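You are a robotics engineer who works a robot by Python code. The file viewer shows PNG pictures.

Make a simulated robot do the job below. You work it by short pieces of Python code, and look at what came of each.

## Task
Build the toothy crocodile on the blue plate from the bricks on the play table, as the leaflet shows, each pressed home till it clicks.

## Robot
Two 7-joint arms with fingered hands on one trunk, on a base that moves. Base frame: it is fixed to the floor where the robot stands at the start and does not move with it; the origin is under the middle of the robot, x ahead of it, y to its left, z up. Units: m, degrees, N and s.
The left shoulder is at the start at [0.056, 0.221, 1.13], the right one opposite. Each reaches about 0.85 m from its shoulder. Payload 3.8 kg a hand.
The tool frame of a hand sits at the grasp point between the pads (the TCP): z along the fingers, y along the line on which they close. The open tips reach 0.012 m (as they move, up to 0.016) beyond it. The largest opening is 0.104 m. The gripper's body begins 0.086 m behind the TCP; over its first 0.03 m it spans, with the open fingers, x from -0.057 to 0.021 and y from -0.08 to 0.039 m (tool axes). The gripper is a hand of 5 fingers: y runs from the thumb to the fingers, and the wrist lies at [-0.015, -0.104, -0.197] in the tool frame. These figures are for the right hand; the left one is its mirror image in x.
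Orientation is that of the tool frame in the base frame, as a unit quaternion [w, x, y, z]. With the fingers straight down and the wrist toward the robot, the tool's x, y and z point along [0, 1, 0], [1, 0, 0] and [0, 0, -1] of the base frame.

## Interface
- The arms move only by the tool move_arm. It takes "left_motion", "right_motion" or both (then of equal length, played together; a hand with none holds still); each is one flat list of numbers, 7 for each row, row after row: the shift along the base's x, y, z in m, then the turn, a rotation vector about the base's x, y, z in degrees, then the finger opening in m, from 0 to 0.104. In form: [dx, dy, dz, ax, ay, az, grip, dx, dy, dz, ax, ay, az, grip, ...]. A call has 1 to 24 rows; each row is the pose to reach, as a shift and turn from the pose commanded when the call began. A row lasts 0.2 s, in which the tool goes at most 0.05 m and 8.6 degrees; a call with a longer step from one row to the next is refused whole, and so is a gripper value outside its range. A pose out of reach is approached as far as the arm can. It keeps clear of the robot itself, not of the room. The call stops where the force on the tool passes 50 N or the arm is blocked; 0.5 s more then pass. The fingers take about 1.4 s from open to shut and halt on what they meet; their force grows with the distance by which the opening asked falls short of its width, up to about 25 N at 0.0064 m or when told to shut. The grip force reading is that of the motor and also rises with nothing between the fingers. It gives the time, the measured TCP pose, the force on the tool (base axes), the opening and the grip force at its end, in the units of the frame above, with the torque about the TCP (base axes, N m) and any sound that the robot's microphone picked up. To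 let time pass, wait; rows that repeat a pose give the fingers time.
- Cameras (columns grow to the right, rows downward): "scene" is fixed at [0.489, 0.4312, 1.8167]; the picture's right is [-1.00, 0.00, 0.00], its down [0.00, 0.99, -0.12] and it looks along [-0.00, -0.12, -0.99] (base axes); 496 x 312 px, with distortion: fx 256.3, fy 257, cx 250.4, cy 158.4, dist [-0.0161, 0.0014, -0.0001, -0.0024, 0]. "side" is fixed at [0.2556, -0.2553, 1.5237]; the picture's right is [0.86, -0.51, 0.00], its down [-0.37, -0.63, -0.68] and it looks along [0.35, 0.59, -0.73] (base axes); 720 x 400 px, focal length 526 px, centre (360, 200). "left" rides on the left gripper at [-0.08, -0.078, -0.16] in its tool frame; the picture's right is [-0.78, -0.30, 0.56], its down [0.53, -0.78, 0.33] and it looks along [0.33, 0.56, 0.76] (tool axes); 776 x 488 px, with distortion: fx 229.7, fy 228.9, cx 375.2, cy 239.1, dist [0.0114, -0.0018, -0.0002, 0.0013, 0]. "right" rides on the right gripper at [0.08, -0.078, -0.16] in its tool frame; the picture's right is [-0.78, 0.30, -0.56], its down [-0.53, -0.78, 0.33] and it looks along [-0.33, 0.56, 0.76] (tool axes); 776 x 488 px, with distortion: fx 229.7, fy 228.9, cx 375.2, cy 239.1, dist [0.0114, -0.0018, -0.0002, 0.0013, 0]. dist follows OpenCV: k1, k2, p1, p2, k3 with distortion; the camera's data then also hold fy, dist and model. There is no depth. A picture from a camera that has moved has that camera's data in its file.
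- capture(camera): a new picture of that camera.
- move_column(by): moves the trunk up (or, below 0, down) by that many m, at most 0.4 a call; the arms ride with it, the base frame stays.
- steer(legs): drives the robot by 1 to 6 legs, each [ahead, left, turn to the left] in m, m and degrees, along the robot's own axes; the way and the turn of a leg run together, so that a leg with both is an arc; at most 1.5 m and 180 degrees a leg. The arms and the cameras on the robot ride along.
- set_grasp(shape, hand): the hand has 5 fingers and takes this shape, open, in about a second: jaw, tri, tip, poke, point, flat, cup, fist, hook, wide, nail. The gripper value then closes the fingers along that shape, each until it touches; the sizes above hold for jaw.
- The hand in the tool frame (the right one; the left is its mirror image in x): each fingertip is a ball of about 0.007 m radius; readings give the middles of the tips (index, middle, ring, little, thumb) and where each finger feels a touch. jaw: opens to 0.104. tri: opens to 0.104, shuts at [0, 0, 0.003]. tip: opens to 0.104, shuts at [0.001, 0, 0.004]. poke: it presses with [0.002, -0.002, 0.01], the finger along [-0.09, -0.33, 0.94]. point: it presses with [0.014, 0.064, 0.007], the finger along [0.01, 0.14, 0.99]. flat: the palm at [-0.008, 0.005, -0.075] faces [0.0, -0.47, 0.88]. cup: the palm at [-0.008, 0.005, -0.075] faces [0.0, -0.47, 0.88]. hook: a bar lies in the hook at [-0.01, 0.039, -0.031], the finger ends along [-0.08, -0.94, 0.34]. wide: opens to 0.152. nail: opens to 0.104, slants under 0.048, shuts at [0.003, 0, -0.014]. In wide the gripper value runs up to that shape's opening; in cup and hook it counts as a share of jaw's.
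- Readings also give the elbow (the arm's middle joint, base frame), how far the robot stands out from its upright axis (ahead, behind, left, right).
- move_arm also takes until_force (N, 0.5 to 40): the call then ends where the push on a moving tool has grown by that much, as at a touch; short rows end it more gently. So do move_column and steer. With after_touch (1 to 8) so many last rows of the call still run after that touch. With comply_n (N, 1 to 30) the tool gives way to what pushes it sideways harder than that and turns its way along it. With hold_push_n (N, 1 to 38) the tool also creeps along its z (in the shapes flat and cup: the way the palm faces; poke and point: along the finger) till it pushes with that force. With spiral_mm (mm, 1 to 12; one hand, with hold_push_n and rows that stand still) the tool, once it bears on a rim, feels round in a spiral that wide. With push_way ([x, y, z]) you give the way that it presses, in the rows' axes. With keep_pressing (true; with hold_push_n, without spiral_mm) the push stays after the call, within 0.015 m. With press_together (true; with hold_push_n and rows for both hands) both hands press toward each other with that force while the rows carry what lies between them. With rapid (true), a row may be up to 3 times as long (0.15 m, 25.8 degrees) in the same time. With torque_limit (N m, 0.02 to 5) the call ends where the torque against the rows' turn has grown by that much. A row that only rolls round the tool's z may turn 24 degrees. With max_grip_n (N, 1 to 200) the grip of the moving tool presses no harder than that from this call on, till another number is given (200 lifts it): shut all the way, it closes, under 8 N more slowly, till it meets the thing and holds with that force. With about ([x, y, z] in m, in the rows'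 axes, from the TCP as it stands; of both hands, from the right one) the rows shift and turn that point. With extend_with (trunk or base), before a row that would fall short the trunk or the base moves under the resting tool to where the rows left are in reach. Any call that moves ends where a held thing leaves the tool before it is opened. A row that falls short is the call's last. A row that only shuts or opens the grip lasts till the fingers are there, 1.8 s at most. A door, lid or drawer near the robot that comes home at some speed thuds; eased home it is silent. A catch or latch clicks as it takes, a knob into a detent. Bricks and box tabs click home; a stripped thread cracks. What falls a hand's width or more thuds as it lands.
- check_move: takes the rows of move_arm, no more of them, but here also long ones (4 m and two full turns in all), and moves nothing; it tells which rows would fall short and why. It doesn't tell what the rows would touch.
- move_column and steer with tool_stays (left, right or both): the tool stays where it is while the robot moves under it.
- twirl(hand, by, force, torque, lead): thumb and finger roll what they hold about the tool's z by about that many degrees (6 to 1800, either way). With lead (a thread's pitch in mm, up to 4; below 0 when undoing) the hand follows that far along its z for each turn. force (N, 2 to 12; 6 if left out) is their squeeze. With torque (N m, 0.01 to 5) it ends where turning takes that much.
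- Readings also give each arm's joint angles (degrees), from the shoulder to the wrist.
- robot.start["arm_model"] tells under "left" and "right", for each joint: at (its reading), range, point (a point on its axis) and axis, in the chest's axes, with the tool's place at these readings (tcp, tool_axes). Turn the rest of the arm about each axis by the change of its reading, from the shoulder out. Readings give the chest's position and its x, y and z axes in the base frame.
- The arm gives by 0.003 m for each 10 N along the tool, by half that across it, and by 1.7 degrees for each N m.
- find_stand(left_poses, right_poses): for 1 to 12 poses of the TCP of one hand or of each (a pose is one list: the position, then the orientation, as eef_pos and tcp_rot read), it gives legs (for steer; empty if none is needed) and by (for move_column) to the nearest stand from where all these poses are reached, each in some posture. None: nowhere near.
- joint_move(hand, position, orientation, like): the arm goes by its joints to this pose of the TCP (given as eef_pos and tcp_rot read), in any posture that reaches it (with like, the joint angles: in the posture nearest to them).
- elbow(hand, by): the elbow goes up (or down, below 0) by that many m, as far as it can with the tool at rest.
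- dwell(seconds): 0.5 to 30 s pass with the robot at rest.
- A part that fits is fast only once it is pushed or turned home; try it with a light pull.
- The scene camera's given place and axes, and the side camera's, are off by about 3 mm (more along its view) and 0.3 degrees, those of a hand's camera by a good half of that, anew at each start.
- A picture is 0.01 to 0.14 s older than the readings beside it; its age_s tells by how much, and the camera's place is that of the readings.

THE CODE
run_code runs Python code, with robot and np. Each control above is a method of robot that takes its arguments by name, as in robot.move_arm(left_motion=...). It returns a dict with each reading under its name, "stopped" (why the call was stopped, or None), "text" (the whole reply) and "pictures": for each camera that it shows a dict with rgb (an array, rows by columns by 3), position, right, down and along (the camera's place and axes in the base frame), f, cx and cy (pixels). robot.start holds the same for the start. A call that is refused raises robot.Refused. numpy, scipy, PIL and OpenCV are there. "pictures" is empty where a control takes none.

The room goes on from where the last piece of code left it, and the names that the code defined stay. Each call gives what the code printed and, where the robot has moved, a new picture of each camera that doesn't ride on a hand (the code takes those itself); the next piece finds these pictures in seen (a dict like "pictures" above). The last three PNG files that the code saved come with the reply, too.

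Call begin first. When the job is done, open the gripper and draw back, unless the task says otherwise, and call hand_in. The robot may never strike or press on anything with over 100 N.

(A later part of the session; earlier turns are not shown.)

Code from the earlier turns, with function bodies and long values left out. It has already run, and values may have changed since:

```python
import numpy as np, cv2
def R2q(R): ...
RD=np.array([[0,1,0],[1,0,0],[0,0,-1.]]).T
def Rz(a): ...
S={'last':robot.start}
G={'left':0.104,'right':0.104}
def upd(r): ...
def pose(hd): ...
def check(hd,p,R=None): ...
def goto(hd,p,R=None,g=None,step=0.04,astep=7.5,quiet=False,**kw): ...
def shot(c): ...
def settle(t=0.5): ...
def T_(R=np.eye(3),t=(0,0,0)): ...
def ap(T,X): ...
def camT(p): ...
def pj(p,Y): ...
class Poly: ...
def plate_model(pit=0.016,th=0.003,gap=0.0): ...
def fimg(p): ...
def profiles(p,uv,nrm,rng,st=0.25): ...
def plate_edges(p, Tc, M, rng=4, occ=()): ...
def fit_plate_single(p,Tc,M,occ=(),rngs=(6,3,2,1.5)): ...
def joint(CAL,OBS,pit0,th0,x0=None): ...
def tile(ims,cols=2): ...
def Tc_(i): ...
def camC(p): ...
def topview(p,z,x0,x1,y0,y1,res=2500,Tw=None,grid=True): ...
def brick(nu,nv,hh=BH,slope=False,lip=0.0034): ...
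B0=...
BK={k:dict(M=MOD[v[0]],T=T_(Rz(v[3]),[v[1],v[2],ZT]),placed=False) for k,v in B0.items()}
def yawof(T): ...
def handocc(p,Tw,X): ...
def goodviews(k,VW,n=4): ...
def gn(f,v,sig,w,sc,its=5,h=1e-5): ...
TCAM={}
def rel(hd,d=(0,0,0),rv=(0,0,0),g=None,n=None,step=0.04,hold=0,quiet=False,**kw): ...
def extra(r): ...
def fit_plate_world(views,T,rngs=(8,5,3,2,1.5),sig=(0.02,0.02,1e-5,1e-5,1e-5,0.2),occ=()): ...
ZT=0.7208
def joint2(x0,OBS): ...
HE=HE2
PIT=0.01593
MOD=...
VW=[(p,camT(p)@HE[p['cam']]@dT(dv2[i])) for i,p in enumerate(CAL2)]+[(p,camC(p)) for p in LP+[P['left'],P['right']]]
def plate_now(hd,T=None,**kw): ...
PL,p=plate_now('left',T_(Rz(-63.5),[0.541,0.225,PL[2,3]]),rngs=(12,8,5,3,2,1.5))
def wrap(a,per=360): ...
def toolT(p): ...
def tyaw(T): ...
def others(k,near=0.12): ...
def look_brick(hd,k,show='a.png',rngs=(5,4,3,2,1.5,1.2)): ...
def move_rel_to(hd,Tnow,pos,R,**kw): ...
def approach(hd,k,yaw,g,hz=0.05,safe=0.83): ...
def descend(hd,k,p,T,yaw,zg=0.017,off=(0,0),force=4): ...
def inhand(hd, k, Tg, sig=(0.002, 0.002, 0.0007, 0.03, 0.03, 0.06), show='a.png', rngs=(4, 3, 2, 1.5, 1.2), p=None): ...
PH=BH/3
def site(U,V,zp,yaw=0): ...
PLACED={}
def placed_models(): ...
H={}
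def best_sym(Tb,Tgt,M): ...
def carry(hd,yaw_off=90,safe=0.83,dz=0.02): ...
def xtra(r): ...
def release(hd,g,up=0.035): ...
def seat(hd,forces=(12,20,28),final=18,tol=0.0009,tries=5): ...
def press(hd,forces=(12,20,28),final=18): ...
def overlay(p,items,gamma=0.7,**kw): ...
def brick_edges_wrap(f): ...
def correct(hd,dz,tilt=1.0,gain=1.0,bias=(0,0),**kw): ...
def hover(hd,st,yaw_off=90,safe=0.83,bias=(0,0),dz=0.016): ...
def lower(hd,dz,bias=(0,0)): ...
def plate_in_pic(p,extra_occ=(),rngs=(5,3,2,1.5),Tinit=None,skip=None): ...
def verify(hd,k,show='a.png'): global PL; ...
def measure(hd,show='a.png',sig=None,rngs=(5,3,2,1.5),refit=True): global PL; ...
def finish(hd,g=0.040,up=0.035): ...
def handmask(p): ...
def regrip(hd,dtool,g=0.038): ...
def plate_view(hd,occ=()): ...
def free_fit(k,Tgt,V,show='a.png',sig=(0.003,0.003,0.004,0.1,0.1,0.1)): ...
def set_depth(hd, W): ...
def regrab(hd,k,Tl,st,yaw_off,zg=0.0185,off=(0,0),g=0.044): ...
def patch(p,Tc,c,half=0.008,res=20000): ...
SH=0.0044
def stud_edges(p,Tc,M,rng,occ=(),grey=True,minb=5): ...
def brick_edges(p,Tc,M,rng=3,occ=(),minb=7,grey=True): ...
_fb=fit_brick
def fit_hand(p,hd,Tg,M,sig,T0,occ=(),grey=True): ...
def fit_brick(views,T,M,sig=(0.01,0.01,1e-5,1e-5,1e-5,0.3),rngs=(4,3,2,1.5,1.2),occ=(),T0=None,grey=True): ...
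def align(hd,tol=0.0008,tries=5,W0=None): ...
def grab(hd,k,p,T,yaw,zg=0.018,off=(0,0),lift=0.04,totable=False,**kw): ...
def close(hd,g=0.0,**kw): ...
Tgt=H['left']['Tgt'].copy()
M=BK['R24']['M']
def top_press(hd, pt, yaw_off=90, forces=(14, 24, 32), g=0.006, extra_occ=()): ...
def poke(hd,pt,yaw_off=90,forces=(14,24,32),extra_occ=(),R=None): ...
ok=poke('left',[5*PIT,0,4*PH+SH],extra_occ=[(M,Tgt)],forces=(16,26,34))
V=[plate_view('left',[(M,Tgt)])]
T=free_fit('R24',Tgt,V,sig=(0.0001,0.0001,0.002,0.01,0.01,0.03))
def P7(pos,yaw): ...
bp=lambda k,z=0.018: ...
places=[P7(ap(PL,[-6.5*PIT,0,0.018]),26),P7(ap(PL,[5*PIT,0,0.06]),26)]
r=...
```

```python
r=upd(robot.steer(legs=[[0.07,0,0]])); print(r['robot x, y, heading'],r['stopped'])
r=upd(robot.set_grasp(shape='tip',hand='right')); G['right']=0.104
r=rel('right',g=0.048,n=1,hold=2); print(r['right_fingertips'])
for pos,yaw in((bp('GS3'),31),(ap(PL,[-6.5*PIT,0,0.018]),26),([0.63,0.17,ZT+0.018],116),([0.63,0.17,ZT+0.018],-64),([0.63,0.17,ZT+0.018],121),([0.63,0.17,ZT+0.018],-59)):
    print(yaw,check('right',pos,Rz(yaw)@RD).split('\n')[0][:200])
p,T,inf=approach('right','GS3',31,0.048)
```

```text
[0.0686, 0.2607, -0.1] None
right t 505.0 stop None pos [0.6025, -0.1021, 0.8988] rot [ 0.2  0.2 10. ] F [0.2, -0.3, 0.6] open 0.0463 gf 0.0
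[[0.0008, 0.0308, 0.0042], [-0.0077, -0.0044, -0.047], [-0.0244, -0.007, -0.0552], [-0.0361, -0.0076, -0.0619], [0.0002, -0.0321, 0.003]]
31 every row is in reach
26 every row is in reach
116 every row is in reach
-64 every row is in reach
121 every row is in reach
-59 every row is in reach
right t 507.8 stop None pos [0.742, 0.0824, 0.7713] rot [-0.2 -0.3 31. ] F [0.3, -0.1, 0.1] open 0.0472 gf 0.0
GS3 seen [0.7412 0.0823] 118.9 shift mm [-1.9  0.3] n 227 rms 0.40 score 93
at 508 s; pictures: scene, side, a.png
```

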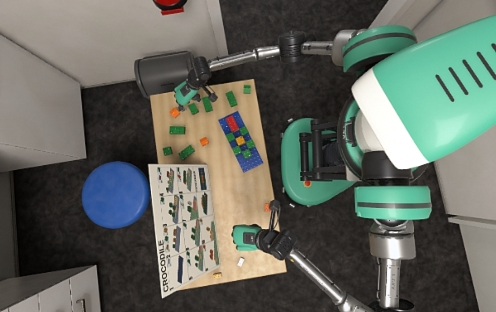

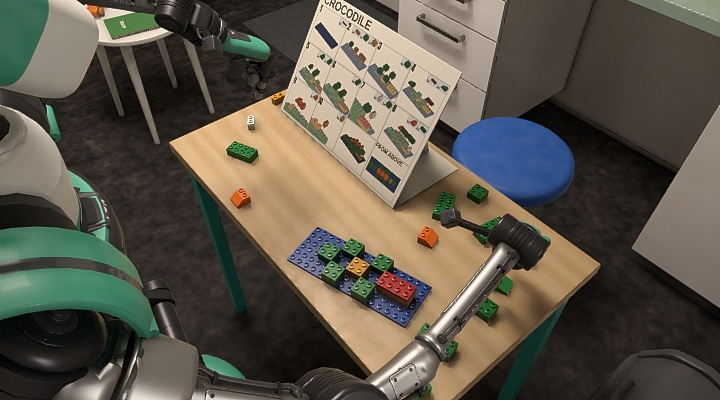

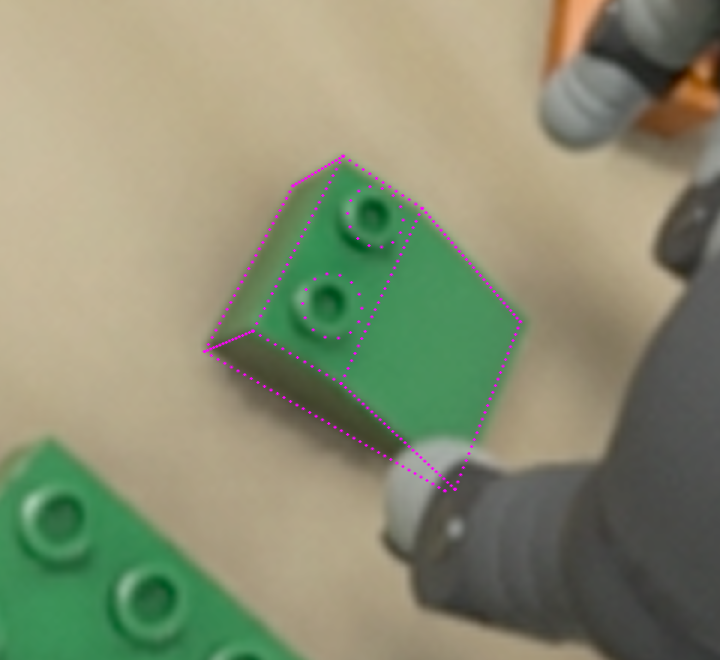

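```python
for kk in('GS3','O2','O3'):
    b=BK[kk]; vs=goodviews(kk,VW,6)
    print(kk,[(lip,round(_fb(vs,b['T'],brick(b['M'].nu,2,slope=True,lip=lip),rngs=(2,1.5,1.2))[1]['score'])) for lip in(0.0034,0.0044,0.0054,0.0064)])
h=grab('right','GS3',p,T,29,zg=0.017,off=(0.006,0))
def putdown(hd,xy,yaw,g=0.046):
    h=H[hd]; k=h['k']; p0,R0=pose(hd); R=Rz(yaw)@RD
    goto(hd,[p0[0],p0[1],0.81],quiet=True)
    pos=np.r_[xy,ZT]-R@h['Tg'][:3,3]
    goto(hd,[pos[0],pos[1],0.81],R,quiet=True,astep=6); goto(hd,pos+[0,0,0.008],R,step=0.02,quiet=True)
    r=rel(hd,(0,0,-0.014),n=10,until_force=2); settle()
    p=shot(hd); T=toolT(p)@h['Tg']; BK[k]['T']=T_(Rz(yawof(T)),[T[0,3],T[1,3],ZT])
    rel(hd,g=g,n=1,hold=1,quiet=True); rel(hd,(0,0,0.035),step=0.008,quiet=True); settle()
    p,T,inf=look_brick(hd,k); BK[k]['T']=T
if h and S['last']['right_grasp_force']>15: putdown('right',(0.62,0.28),118)
```

```text
GS3 [(0.0034, 583), (0.0044, 648), (0.0054, 738), (0.0064, 884)]
O2 [(0.0034, 603), (0.0044, 622), (0.0054, 627), (0.0064, 716)]
O3 [(0.0034, 543), (0.0044, 600), (0.0054, 703), (0.0064, 752)]
right t 510.6 stop None pos [0.7384, 0.0874, 0.7351] rot [ 0.5  0.2 28.9] F [0.4, 0.5, -0.1] open 0.0472 gf 0.0
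GS3 seen [0.7423 0.082 ] 118.3 shift mm [ 1.1 -0.2] n 207 rms 0.40 score 76
   grip error [ 2.3 -0.2 -3.8]
GS3 seen [0.7421 0.0833] 118.3 shift mm [0.9 1.1] n 196 rms 0.43 score 73
   grip error [-0.6  0.6  1.9]
GS3 seen [0.7413 0.0827] 118.3 shift mm [0.1 0.4] n 202 rms 0.39 score 75
   grip error [-0.8  0.5  1.2]
right t 515.0 stop None pos [0.7378, 0.0882, 0.7401] rot [ 0.3  0.2 28.9] F [-0.1, -0.4, 0.2] open 0.0248 gf 25.2
tips [[0.0014, 0.0195, 0.0042], [-0.0081, -0.0038, -0.0528], [-0.0007, -0.02, 0.003]] touch [[0.002, 0.0177, 0.0042], None, None, None, [-0.0004, -0.0149, 0.0028]]
right t 516.5 stop None pos [0.7369, 0.0882, 0.7808] rot [ 0.5  0.  28.9] F [-0.2, -0.2, -0.3] open 0.0248 gf 24.8
in hand [-5.  -0.1 18.2] tilt [-0.5  1.1] yaw 89.4 n 166 rms 0.35 sd [0.23 0.22 0.2 ] [0.6 0.6 0.4]
right t 524.3 stop stopped in row 8 (right hand): the force on the tool changed by as much as was asked; the commanded pose now lies on the row's line, as far along as the tool got pos [0.6163, 0.2779, 0.7388] rot [-1.000e-01 -3.000e-01  1.179e+02] F [-0.3, 0.2, 1.5] open 0.024 gf 25.0
GS3 seen [0.6245 0.2816] -149.0 shift mm [2.9 0.9] n 187 rms 0.42 score 75
at 528 s; pictures: scene, side, b.png, a.png
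```

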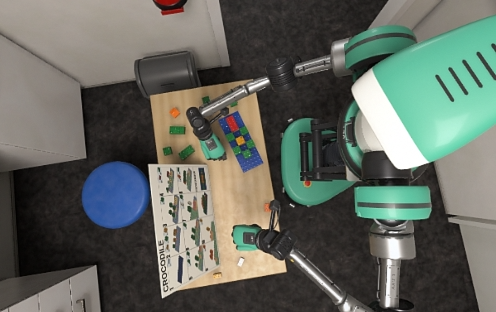

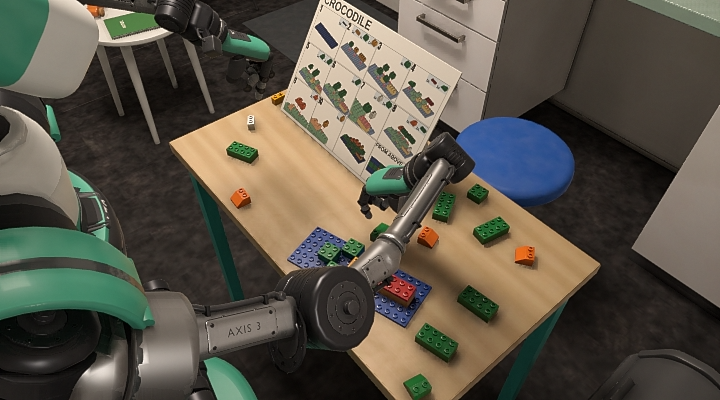

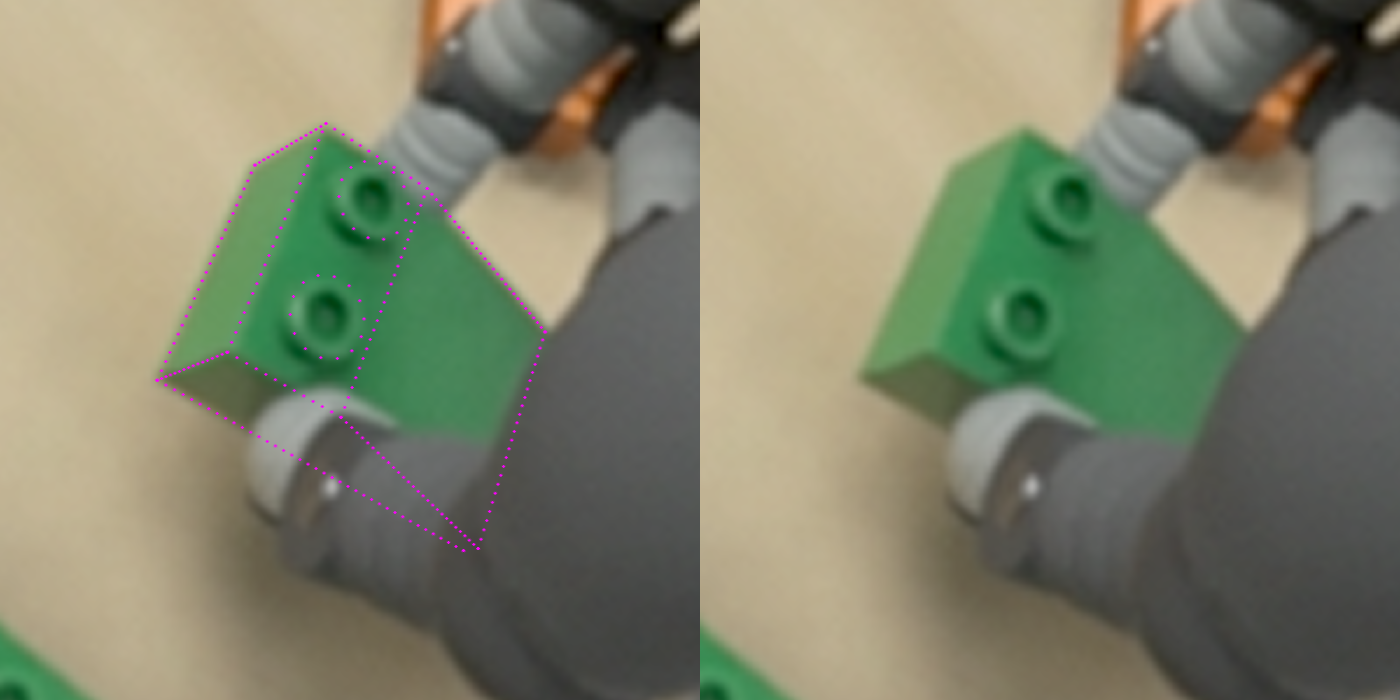

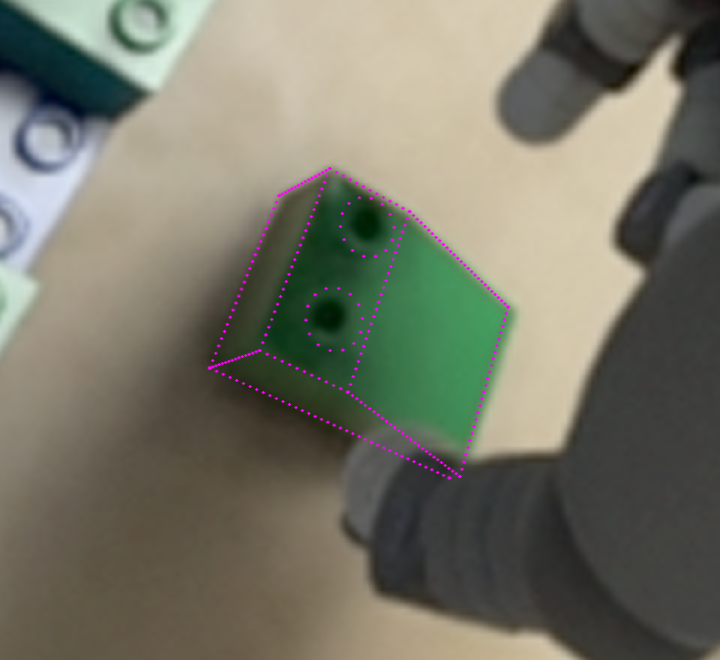

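```python
for kk in('O2','O3'):
    b=BK[kk]; vs=goodviews(kk,VW,6)
    print(kk,[(lip,round(_fb(vs,b['T'],brick(b['M'].nu,2,slope=True,lip=lip),rngs=(2,1.5,1.2))[1]['score'])) for lip in(0.006,0.0066,0.0072,0.008)])
MOD['S2']=brick(2,2,slope=True,lip=0.0066);MOD['S3']=brick(3,2,slope=True,lip=0.0066)
for k in BK: BK[k]['M']=MOD[B0[k][0]]
rel('right',(0,0,0.06),quiet=True); goto('right',[0.60,0.05,0.87],Rz(50)@RD,quiet=True); goto('right',[0.58,-0.10,0.90],Rz(10)@RD)
r=upd(robot.set_grasp(shape='tip',hand='left')); G['left']=0.104
print(check('left',ap(PL,[-6.5*PIT,0,0.018]),Rz(26)@RD).split('\n')[0][:200])
p,T,inf=approach('left','GS3',-59,0.048)
```

```text
O2 [(0.006, 672), (0.0066, 741), (0.0072, 779), (0.008, 715)]
O3 [(0.006, 748), (0.0066, 753), (0.0072, 730), (0.008, 653)]
right t 533.2 stop None pos [0.5819, -0.098, 0.9004] rot [ 0.   0.  10.1] F [0.2, -0.3, -0.5] open 0.046 gf 0.0
every row is in reach
left t 537.5 stop None pos [0.6222, 0.2806, 0.7698] rot [ -0.2   0.  -59.1] F [-0.6, -0.7, -1.1] open 0.0486 gf 0.1
GS3 seen [0.6216 0.2819] -151.5 shift mm [-2.9  0.4] n 231 rms 0.36 score 112
at 538 s; pictures: scene, side, a.png
```

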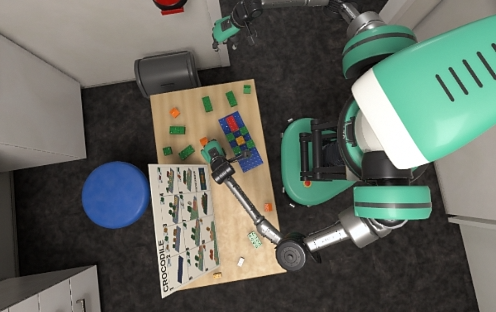

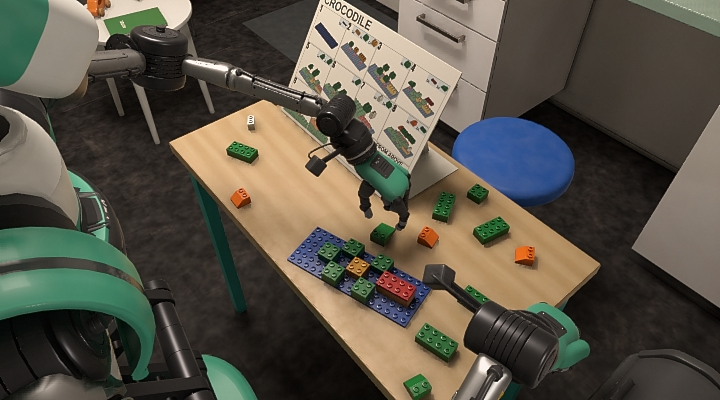

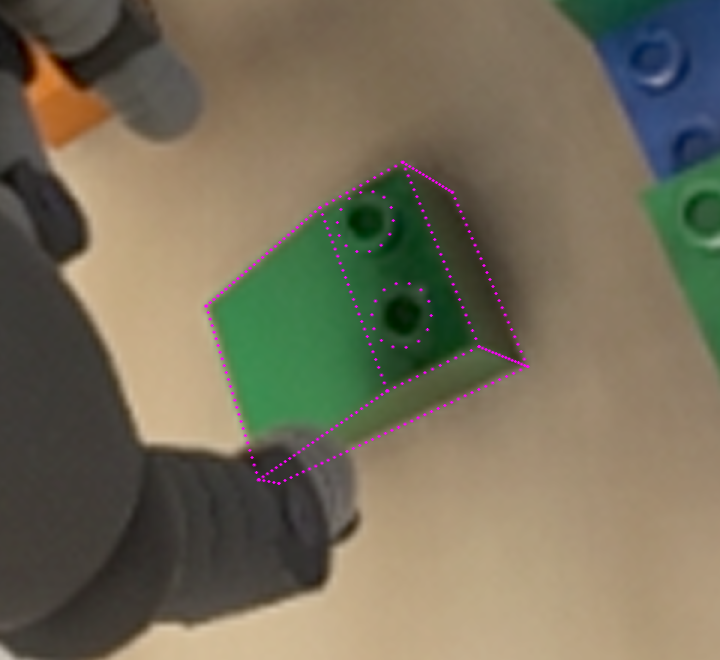

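```python
h=grab('left','GS3',p,T,-61,zg=0.0175,off=(-0.004,0))
if h and S['last']['left_grasp_force']>15: h=hover('left',site(-6.5,0,0),bias=(-0.003,0),dz=0.028)
```

```text
left t 540.0 stop None pos [0.6202, 0.2812, 0.7411] rot [  0.4   0.1 -61. ] F [-0.4, 1.4, -0.6] open 0.0486 gf 0.1
GS3 seen [0.622  0.2814] -151.7 shift mm [ 0.4 -0.5] n 218 rms 0.35 score 90
   grip error [-1.7  2.3  2.6]
GS3 seen [0.6229 0.2809] -151.8 shift mm [ 1.3 -1. ] n 190 rms 0.28 score 84
   grip error [0.1 0.8 0.4]
left t 543.5 stop None pos [0.6203, 0.2807, 0.7387] rot [  0.3   0.2 -61. ] F [0.0, -0.5, 0.0] open 0.0279 gf 25.1
tips [[0.0, 0.0201, 0.003], [0.0091, -0.0034, -0.0524], [0.0001, -0.0203, 0.0024]] touch [[0.0001, 0.0164, 0.0028], None, None, None, [-0.0005, -0.0156, 0.0028]]
left t 545.0 stop None pos [0.618, 0.2802, 0.7797] rot [  0.4   0.1 -61. ] F [-0.3, 0.5, -0.2] open 0.0269 gf 24.9
in hand [ 4.8  0.3 17.9] tilt [ 0.7 -0.6] yaw -90.2 n 151 rms 0.16 sd [0.28 0.21 0.2 ] [0.7 0.6 0.5]
left t 550.2 stop None pos [0.494, 0.3156, 0.7821] rot [ 0.   0.3 25.6] F [-0.6, 1.0, -0.4] open 0.0268 gf 24.9
 off UVW [ 1.3  1.1 37.1] rot [-1.   1.  -0.3] | plate 1606 0.26 [-1.1  1.  -0.3] -64.2 | hand [ 4.8  0.2 17.9] 144 0.19
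 off UVW [-4.  -0.6 30. ] rot [-0.   0.4  0.2] | plate 1671 0.28 [ 0.7 -1.1 -1.1] -64.2 | hand [ 4.7  0.2 17.9] 154 0.22
at 552 s; pictures: scene, side, b.png, a.png
```

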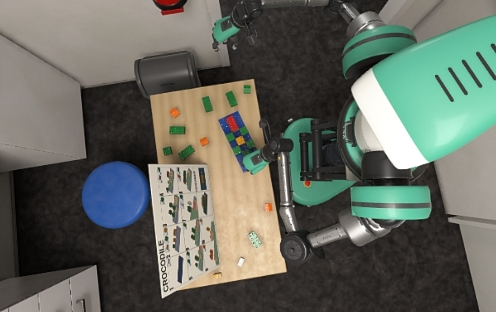

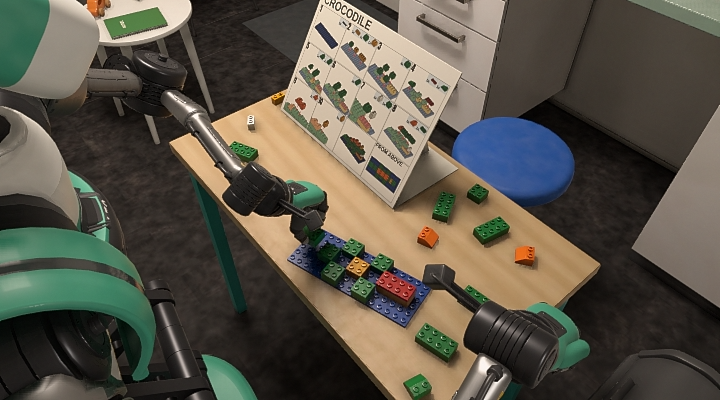

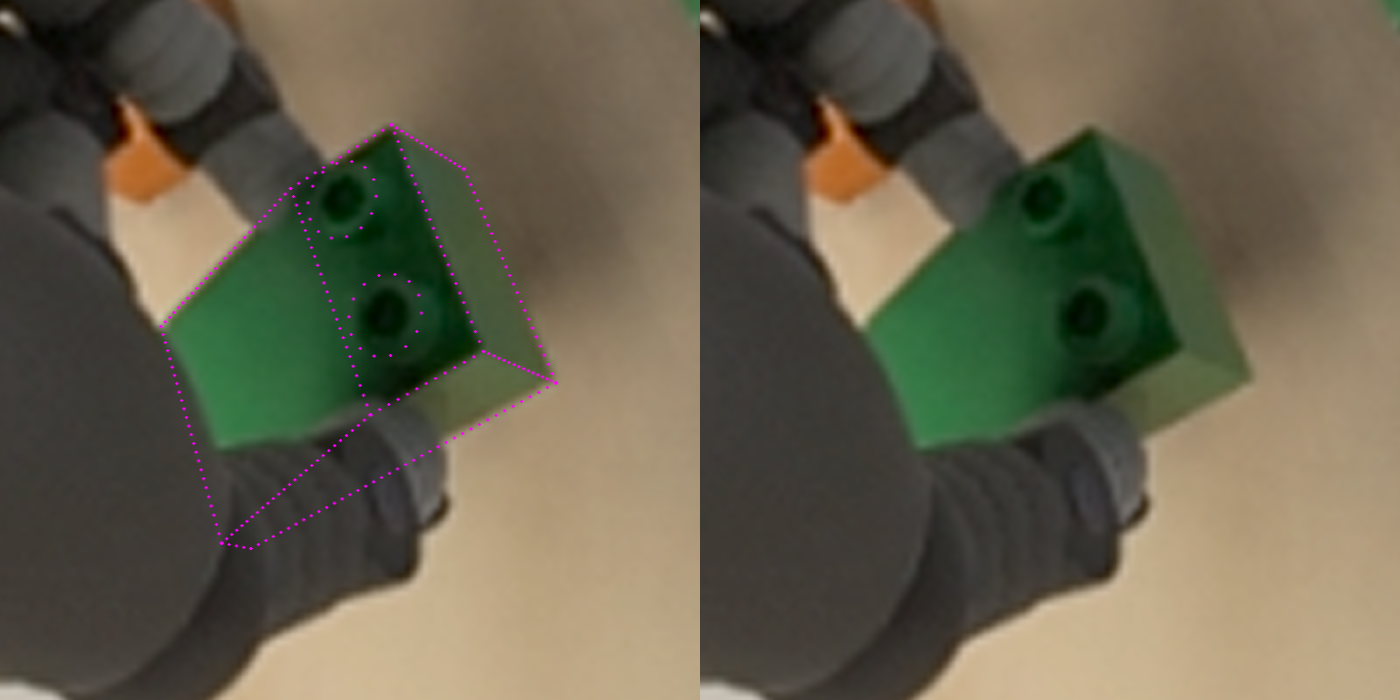

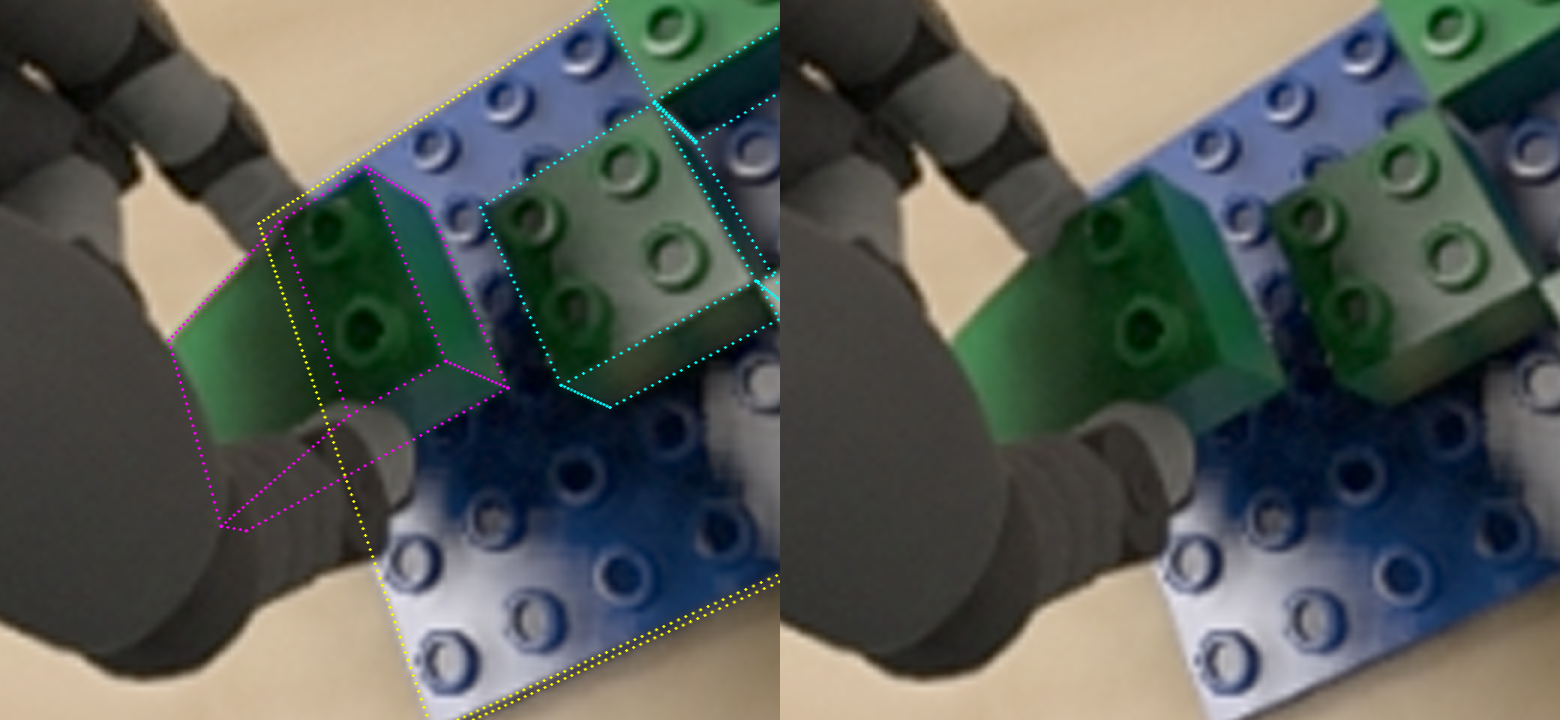

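```python
def seat(hd,forces=(13,20,27),final=18,bias=(0,0)):
    correct(hd,0.0075,tilt=0.0,quiet=True,step=0.004,until_force=3,bias=bias); settle()
    h=measure(hd,show=None)
    if np.linalg.norm(h['d'][:2]-bias)>0.0012 and not S['last']['stopped']:
        correct(hd,0.007,tilt=0.0,gain=0.8,quiet=True,until_force=3,bias=bias); settle(); h=measure(hd,show=None)
    r=rel(hd,(0,0,-0.009),n=9,until_force=3); settle()
    h=measure(hd)
    if h['d'][2]>0.0065: print('TOO HIGH'); return False
    if h['d'][2]>0.0047: set_depth(hd,0.0044); h=measure(hd)
    if not align(hd,W0=0.0044): print('NOT ALIGNED'); return False
    return press(hd,forces,final)
h=lower('left',0.011,bias=(-0.002,0))
ok=seat('left',bias=(-0.0005,0),final=22); print(ok)
if ok: finish('left')
```

```text
off UVW [-2.3  0.2 10.4] rot [-0.2  0.1 -0.4] | plate 1765 0.30 [0.8 0.9 0.3] -64.2 | hand [ 4.8  0.2 17.9] 124 0.25
 off UVW [-0.   0.2  6.9] rot [-0.3  0.3 -0.1] | plate 1738 0.31 [ 0.1  0.  -0.4] -64.2 | hand [ 4.5  0.4 17.9] 86 0.26
left t 558.0 stop stopped in row 8 (left hand): the force on the tool changed by as much as was asked; the commanded pose now lies on the row's line, as far along as the tool got pos [0.4927, 0.3169, 0.748] rot [-0.4 -0.4 26.1] F [0.6, -0.1, 0.8] open 0.0271 gf 25.1
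 off UVW [-0.4  0.2  2.7] rot [-0.1  0.4 -0.1] | plate 1721 0.33 [-0.8  1.4 -0.5] -64.3 | hand [ 4.6  0.5 17.9] 88 0.36
left t 560.3 stop None pos [0.4917, 0.3169, 0.7453] rot [-0.8 -0.7 26.2] F [0.2, -0.3, 14.2] open 0.027 gf 25.4
   heard: None moment [0.03, -0.01, 0.05]
 off UVW [0.2 1.1 1.3] rot [ 0.7  0.2 -1.4] | plate 1736 0.33 [ 1.  -0.5 -0.4] -64.4 | hand [ 4.6  1.6 17.9] 91 0.39
left t 562.1 stop None pos [0.4919, 0.3169, 0.7434] rot [-0.8 -1.  26.4] F [-1.0, 0.3, 19.0] open 0.0273 gf 25.1
   heard: None moment [0.02, 0.04, 0.02]
 off UVW [-0.6  1.3 -1.6] rot [ 0.5  0.5 -0.7] | plate 1688 0.34 [ 0.1 -0.4  0.1] -64.3 | hand [ 5.7  1.7 17.9] 69 0.28
left t 563.9 stop None pos [0.4919, 0.3155, 0.742] rot [-1.1 -0.9 26.2] F [-2.5, 2.2, 25.4] open 0.0278 gf 25.1
   heard: click moment [0.02, 0.04, 0.06]
 off UVW [-1.4  1.7 -3. ] rot [ 0.1 -0.5 -1. ] | plate 1758 0.36 [-0.8  0.1 -0.4] -64.4 | hand [ 6.7  2.3 17.8] 80 0.28
True
left t 566.7 stop None pos [0.4903, 0.3165, 0.7418] rot [-0.5 -0.5 26.1] F [0.6, 0.0, -0.3] open 0.0395 gf 0.1
{}
verify GS3 height off 0.19 mm rot [ 0.1 -0.1 -0.3] n 157 rms 0.31 | plate [0.5177 0.2209] -74.33 1625 0.40
at 569 s; pictures: scene, side, a.png, c.png
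```

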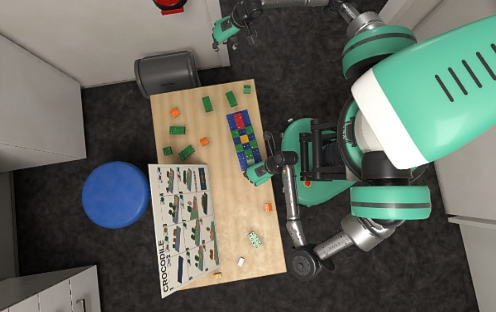

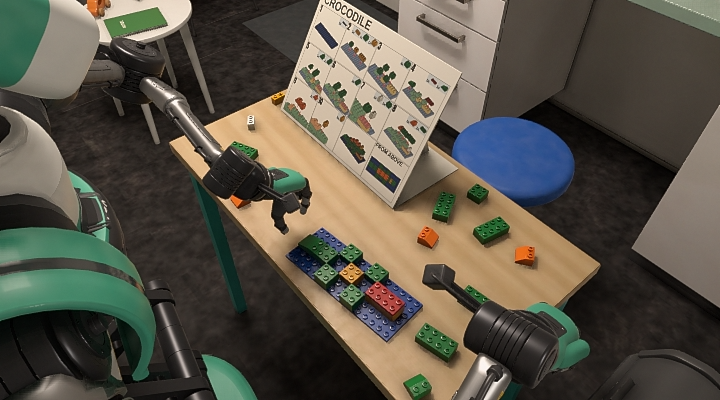

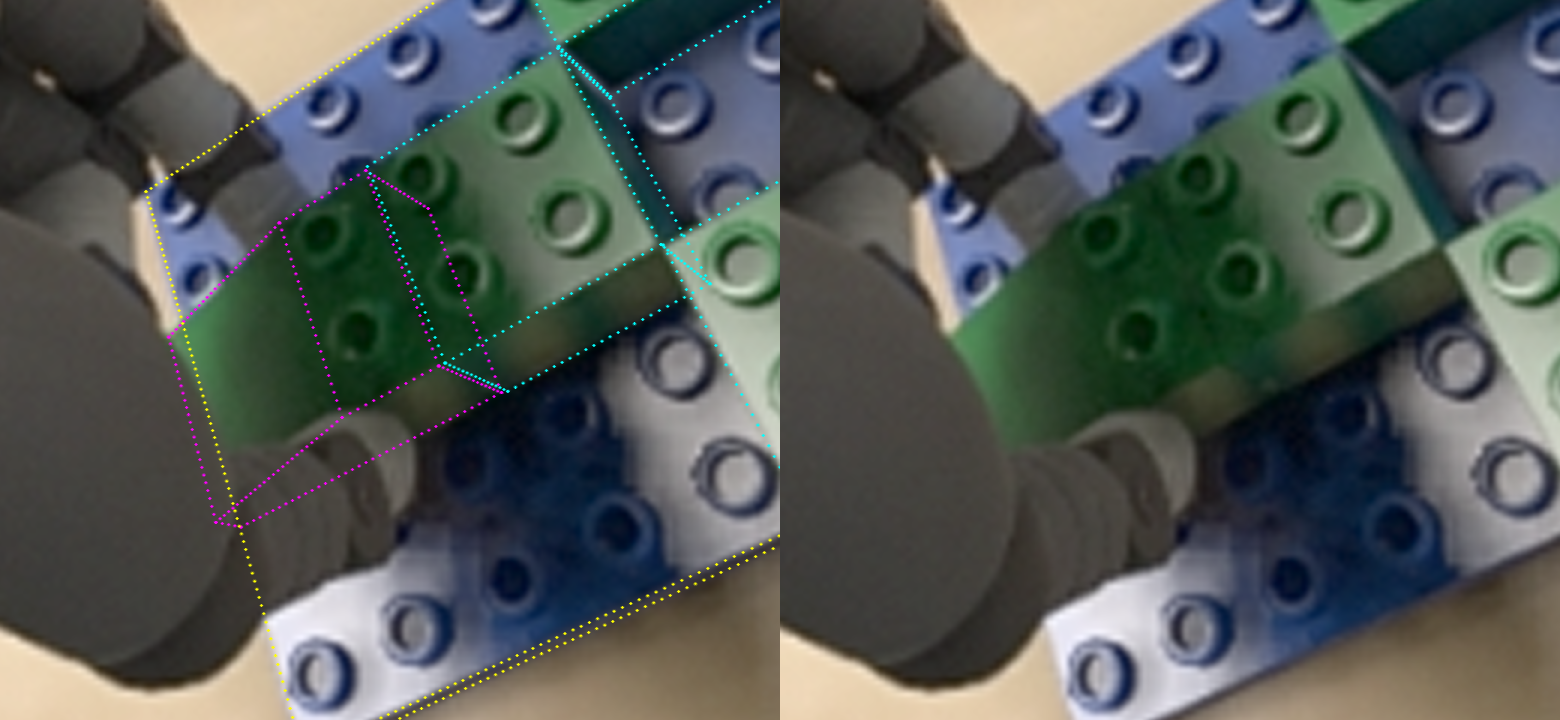

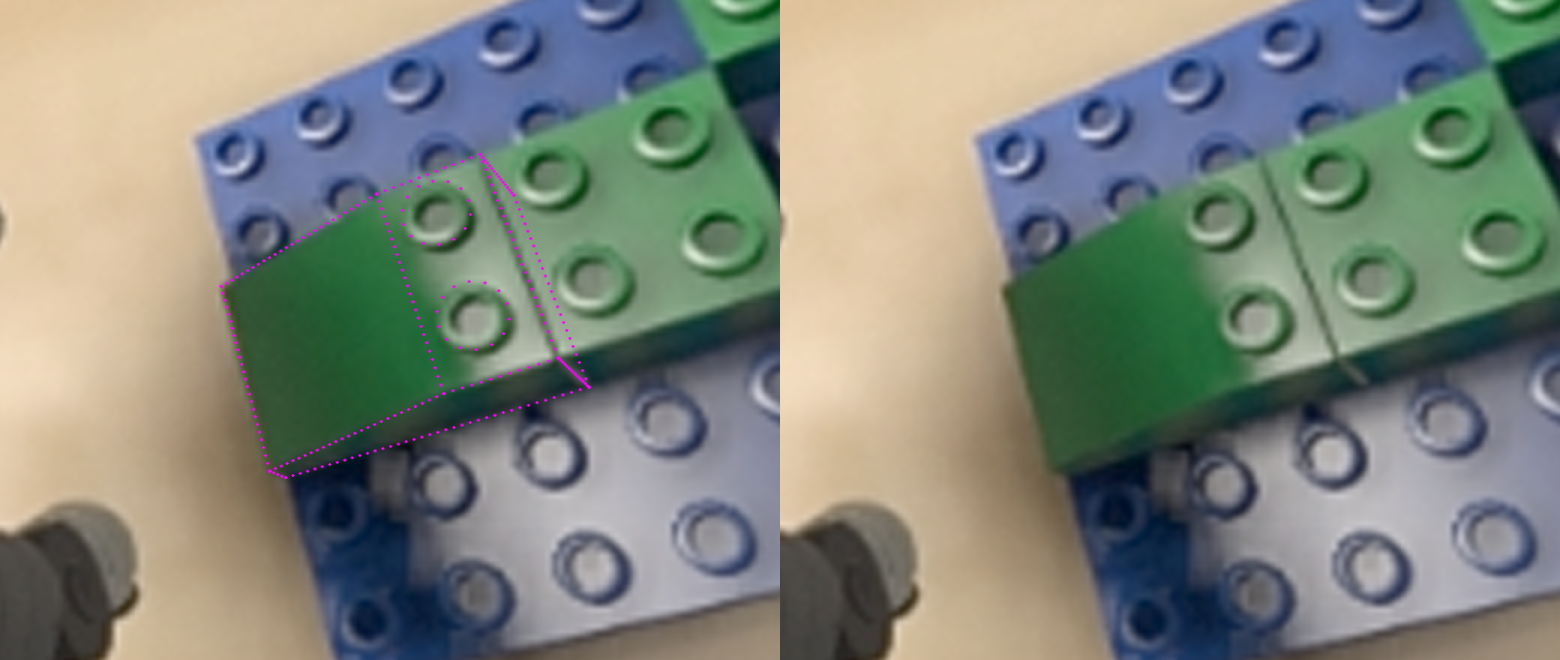

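```python
pv=verify('left','GS3',show=None)
rel('left',(0,0,0.05),quiet=True); goto('left',[0.50,0.56,0.90],Rz(0)@RD)
print(check('right',ap(PL,[-4*PIT,0,0.037]),Rz(yawof(PL)+90)@RD).split('\n')[0][:200])
p,T,inf=approach('right','GS2',-3,0.048)
```

```text
verify GS3 height off 0.18 mm rot [ 0.1  0.1 -0.2] n 144 rms 0.28 | plate [0.5177 0.2209] -74.33 1608 0.40
left t 572.0 stop None pos [0.4978, 0.5608, 0.8989] rot [0.  0.2 0.2] F [-0.1, -0.3, 0.1] open 0.0394 gf 0.1
every row is in reach
right t 574.5 stop None pos [0.5084, -0.005, 0.7716] rot [ 0.1  0.1 -2.9] F [0.1, -0.1, 0.3] open 0.047 gf 0.0
GS2 seen [ 0.5056 -0.0033] -93.5 shift mm [-1.1  0.6] n 194 rms 0.59 score 82
at 575 s; pictures: scene, side, a.png
```

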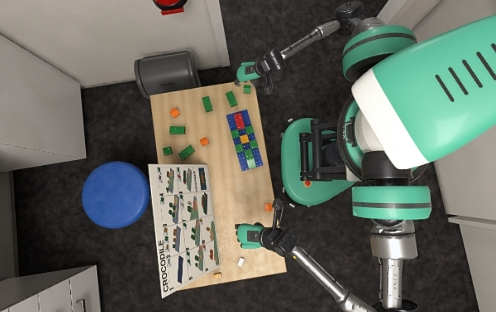

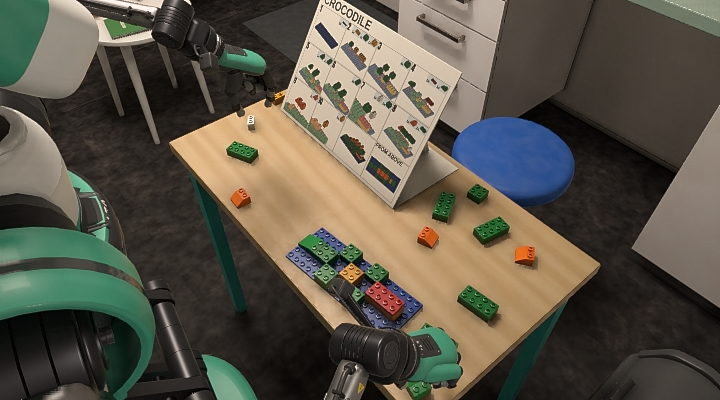

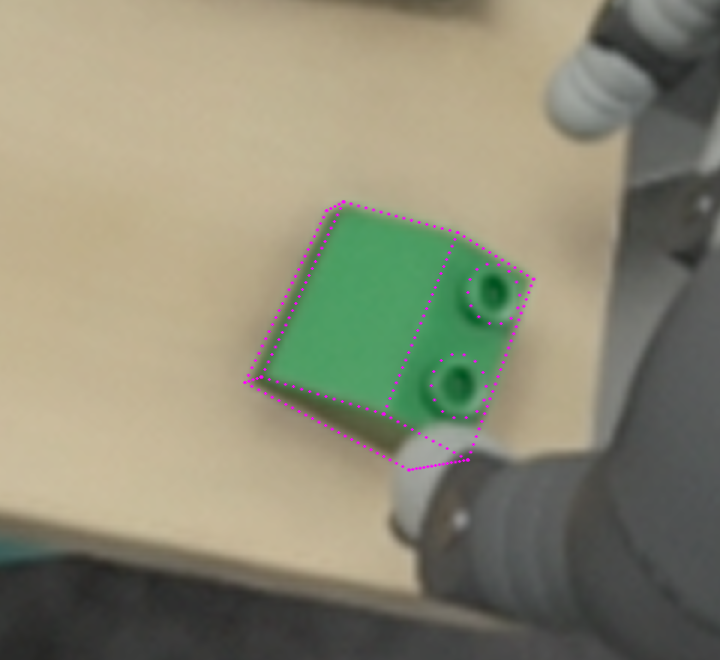

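```python
h=grab('right','GS2',p,T,-3.5,zg=0.0165,off=(-0.002,0))
if h and S['last']['right_grasp_force']>15: h=hover('right',site(-4,0,3),dz=0.016)
```

```text
right t 577.2 stop None pos [0.5015, -0.0062, 0.7397] rot [ 0.   0.  -3.4] F [0.1, -0.3, -0.1] open 0.047 gf 0.1
GS2 seen [ 0.5064 -0.0026] -92.7 shift mm [0.8 0.7] n 220 rms 0.35 score 110
   grip error [2.1 3.  1.3]
GS2 seen [ 0.5076 -0.0022] -92.8 shift mm [2.  1.1] n 224 rms 0.31 score 116
   grip error [0.1 0.7 0.7]
right t 581.2 stop None pos [0.5052, -0.0051, 0.7392] rot [-0.1  0.1 -3.4] F [-0.3, -1.0, -0.4] open 0.0235 gf 25.2
tips [[-0.001, 0.0185, 0.0038], [-0.0074, -0.0041, -0.0551], [0.0005, -0.0223, 0.0027]] touch [[-0.0002, 0.0149, 0.0032], None, None, None, [-0.0006, -0.0168, 0.0035]]
right t 582.6 stop None pos [0.503, -0.0035, 0.7792] rot [ 0.   0.  -3.5] F [0.4, 0.1, -0.4] open 0.0234 gf 24.9
in hand [ 1.5 -2.8 17.2] tilt [0.  0.9] yaw -88.9 n 115 rms 0.26 sd [0.26 0.32 0.2 ] [0.9 0.9 0.7]
right t 587.1 stop None pos [0.5019, 0.2827, 0.7979] rot [-0.2  0.2 14.4] F [-0.2, 0.6, 0.1] open 0.0228 gf 24.6
 off UVW [ 0.5  0.2 33.3] rot [-0.1 -0.6 -1.2] | plate 1122 0.34 [-0.1  1.1  1.1] -74.3 | hand [ 2.  -2.5 17.3] 145 0.34
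 off UVW [ 0.7  0.7 17.8] rot [0.3 0.2 0. ] | plate 1031 0.30 [ 1.  -1.   0.3] -74.2 | hand [ 2.1 -2.4 17.3] 144 0.29
at 589 s; pictures: scene, side, b.png, a.png
```

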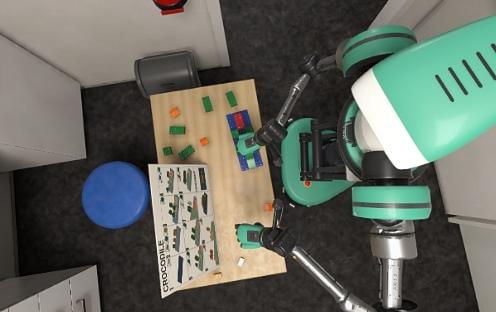

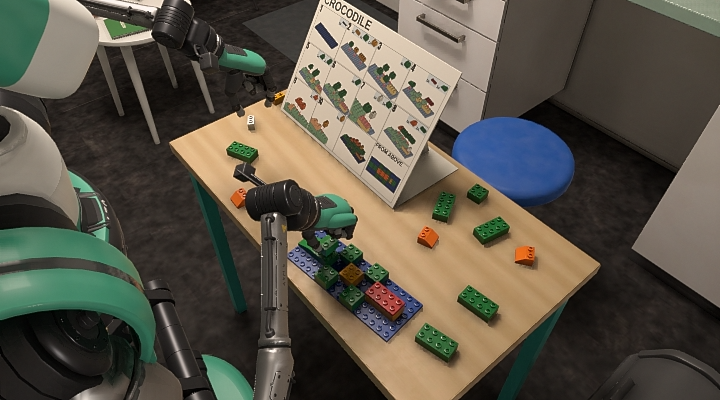

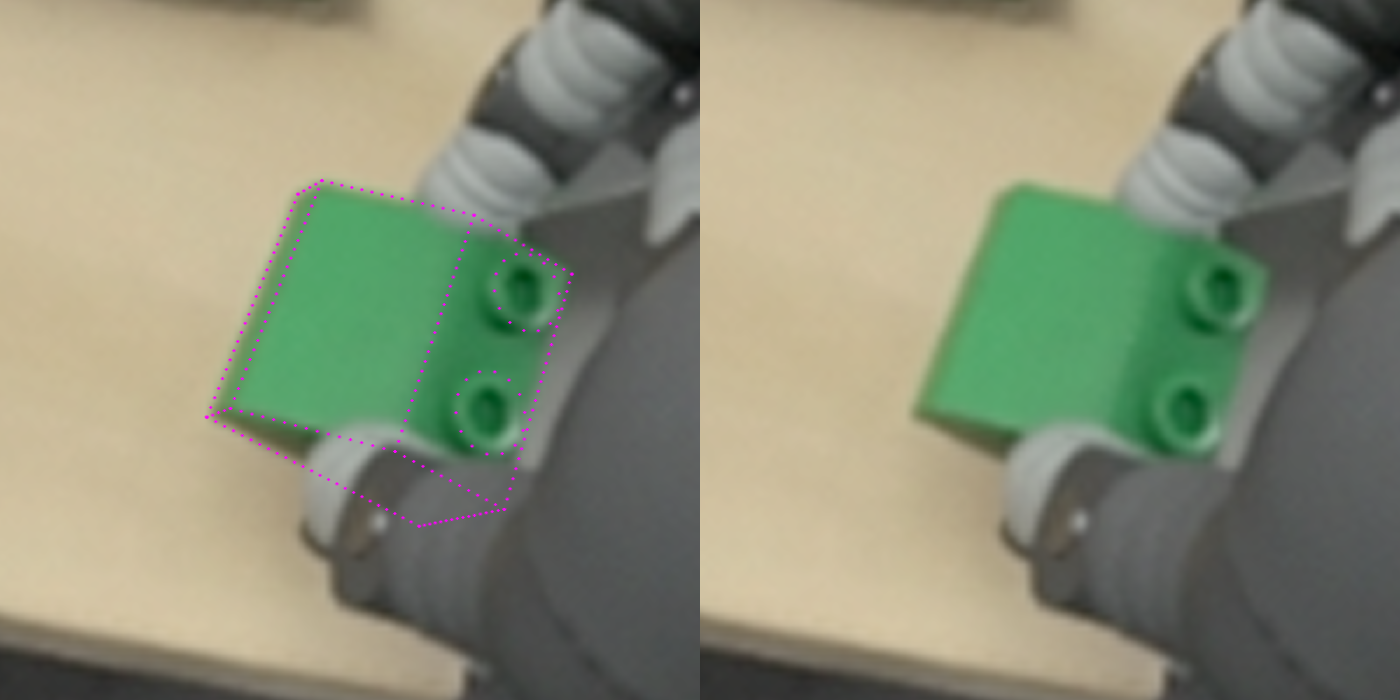

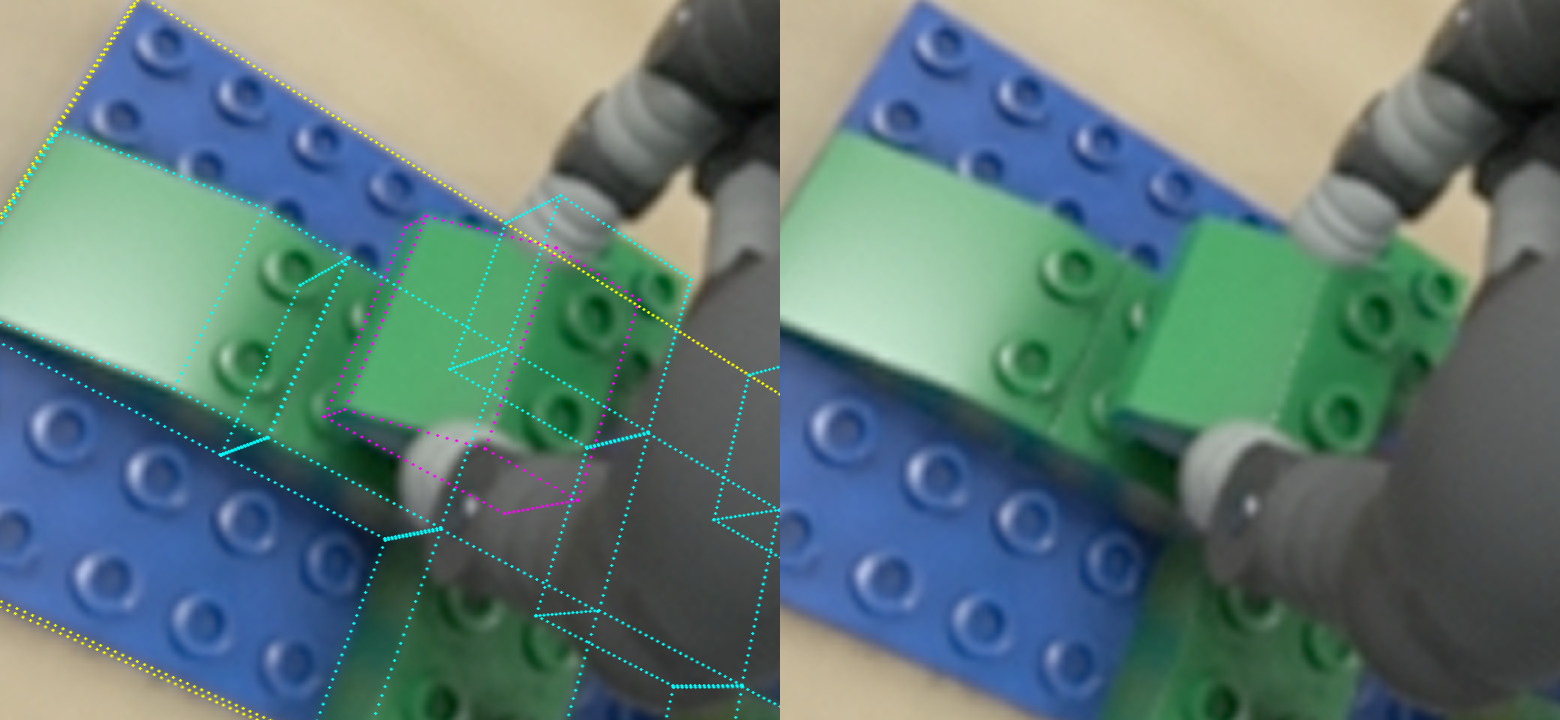

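```python
ok=seat('right',forces=(14,20),final=18); print(ok)
if ok: finish('right')
```

```text
off UVW [ 0.4 -0.3  6.3] rot [ 0.1 -0.   0.5] | plate 938 0.31 [-0.2  0.6  0.8] -74.3 | hand [ 1.7 -2.5 17.3] 131 0.27
right t 591.7 stop stopped in row 5 (right hand): the force on the tool changed by as much as was asked; the commanded pose now lies on the row's line, as far along as the tool got pos [0.5015, 0.2834, 0.7681] rot [ 0.3  0.  15.4] F [-0.4, -0.4, 1.1] open 0.0228 gf 25.2
 off UVW [ 0.1 -0.5  3.9] rot [0.2 0.1 0.8] | plate 911 0.33 [-1.3 -0.   1.5] -74.3 | hand [ 1.5 -2.4 17.2] 143 0.34
right t 594.0 stop None pos [0.5022, 0.2837, 0.7632] rot [ 0.4 -0.1 15.4] F [1.0, 0.6, 15.0] open 0.0233 gf 25.4
   heard: click moment [0.04, 0.02, -0.03]
right t 595.4 stop None pos [0.5023, 0.2838, 0.7629] rot [ 0.5 -0.3 15.4] F [0.0, 0.3, 18.1] open 0.0234 gf 25.0
   heard: None
 off UVW [ 0.7  0.9 -1.6] rot [0.9 1.  0.6] | plate 856 0.32 [-1.2  0.8  1.1] -74.2 | hand [ 1.  -1.9 17.2] 117 0.19
True
right t 598.3 stop None pos [0.5012, 0.2822, 0.7649] rot [ 0.2  0.1 15.5] F [0.1, 0.1, -0.5] open 0.0408 gf 0.0
{}
verify GS2 height off -0.06 mm rot [-0.  -0.2 -0.1] n 219 rms 0.19 | plate [0.5153 0.2217] -73.85 1321 0.26
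at 601 s; pictures: scene, side, a.png, c.png
```

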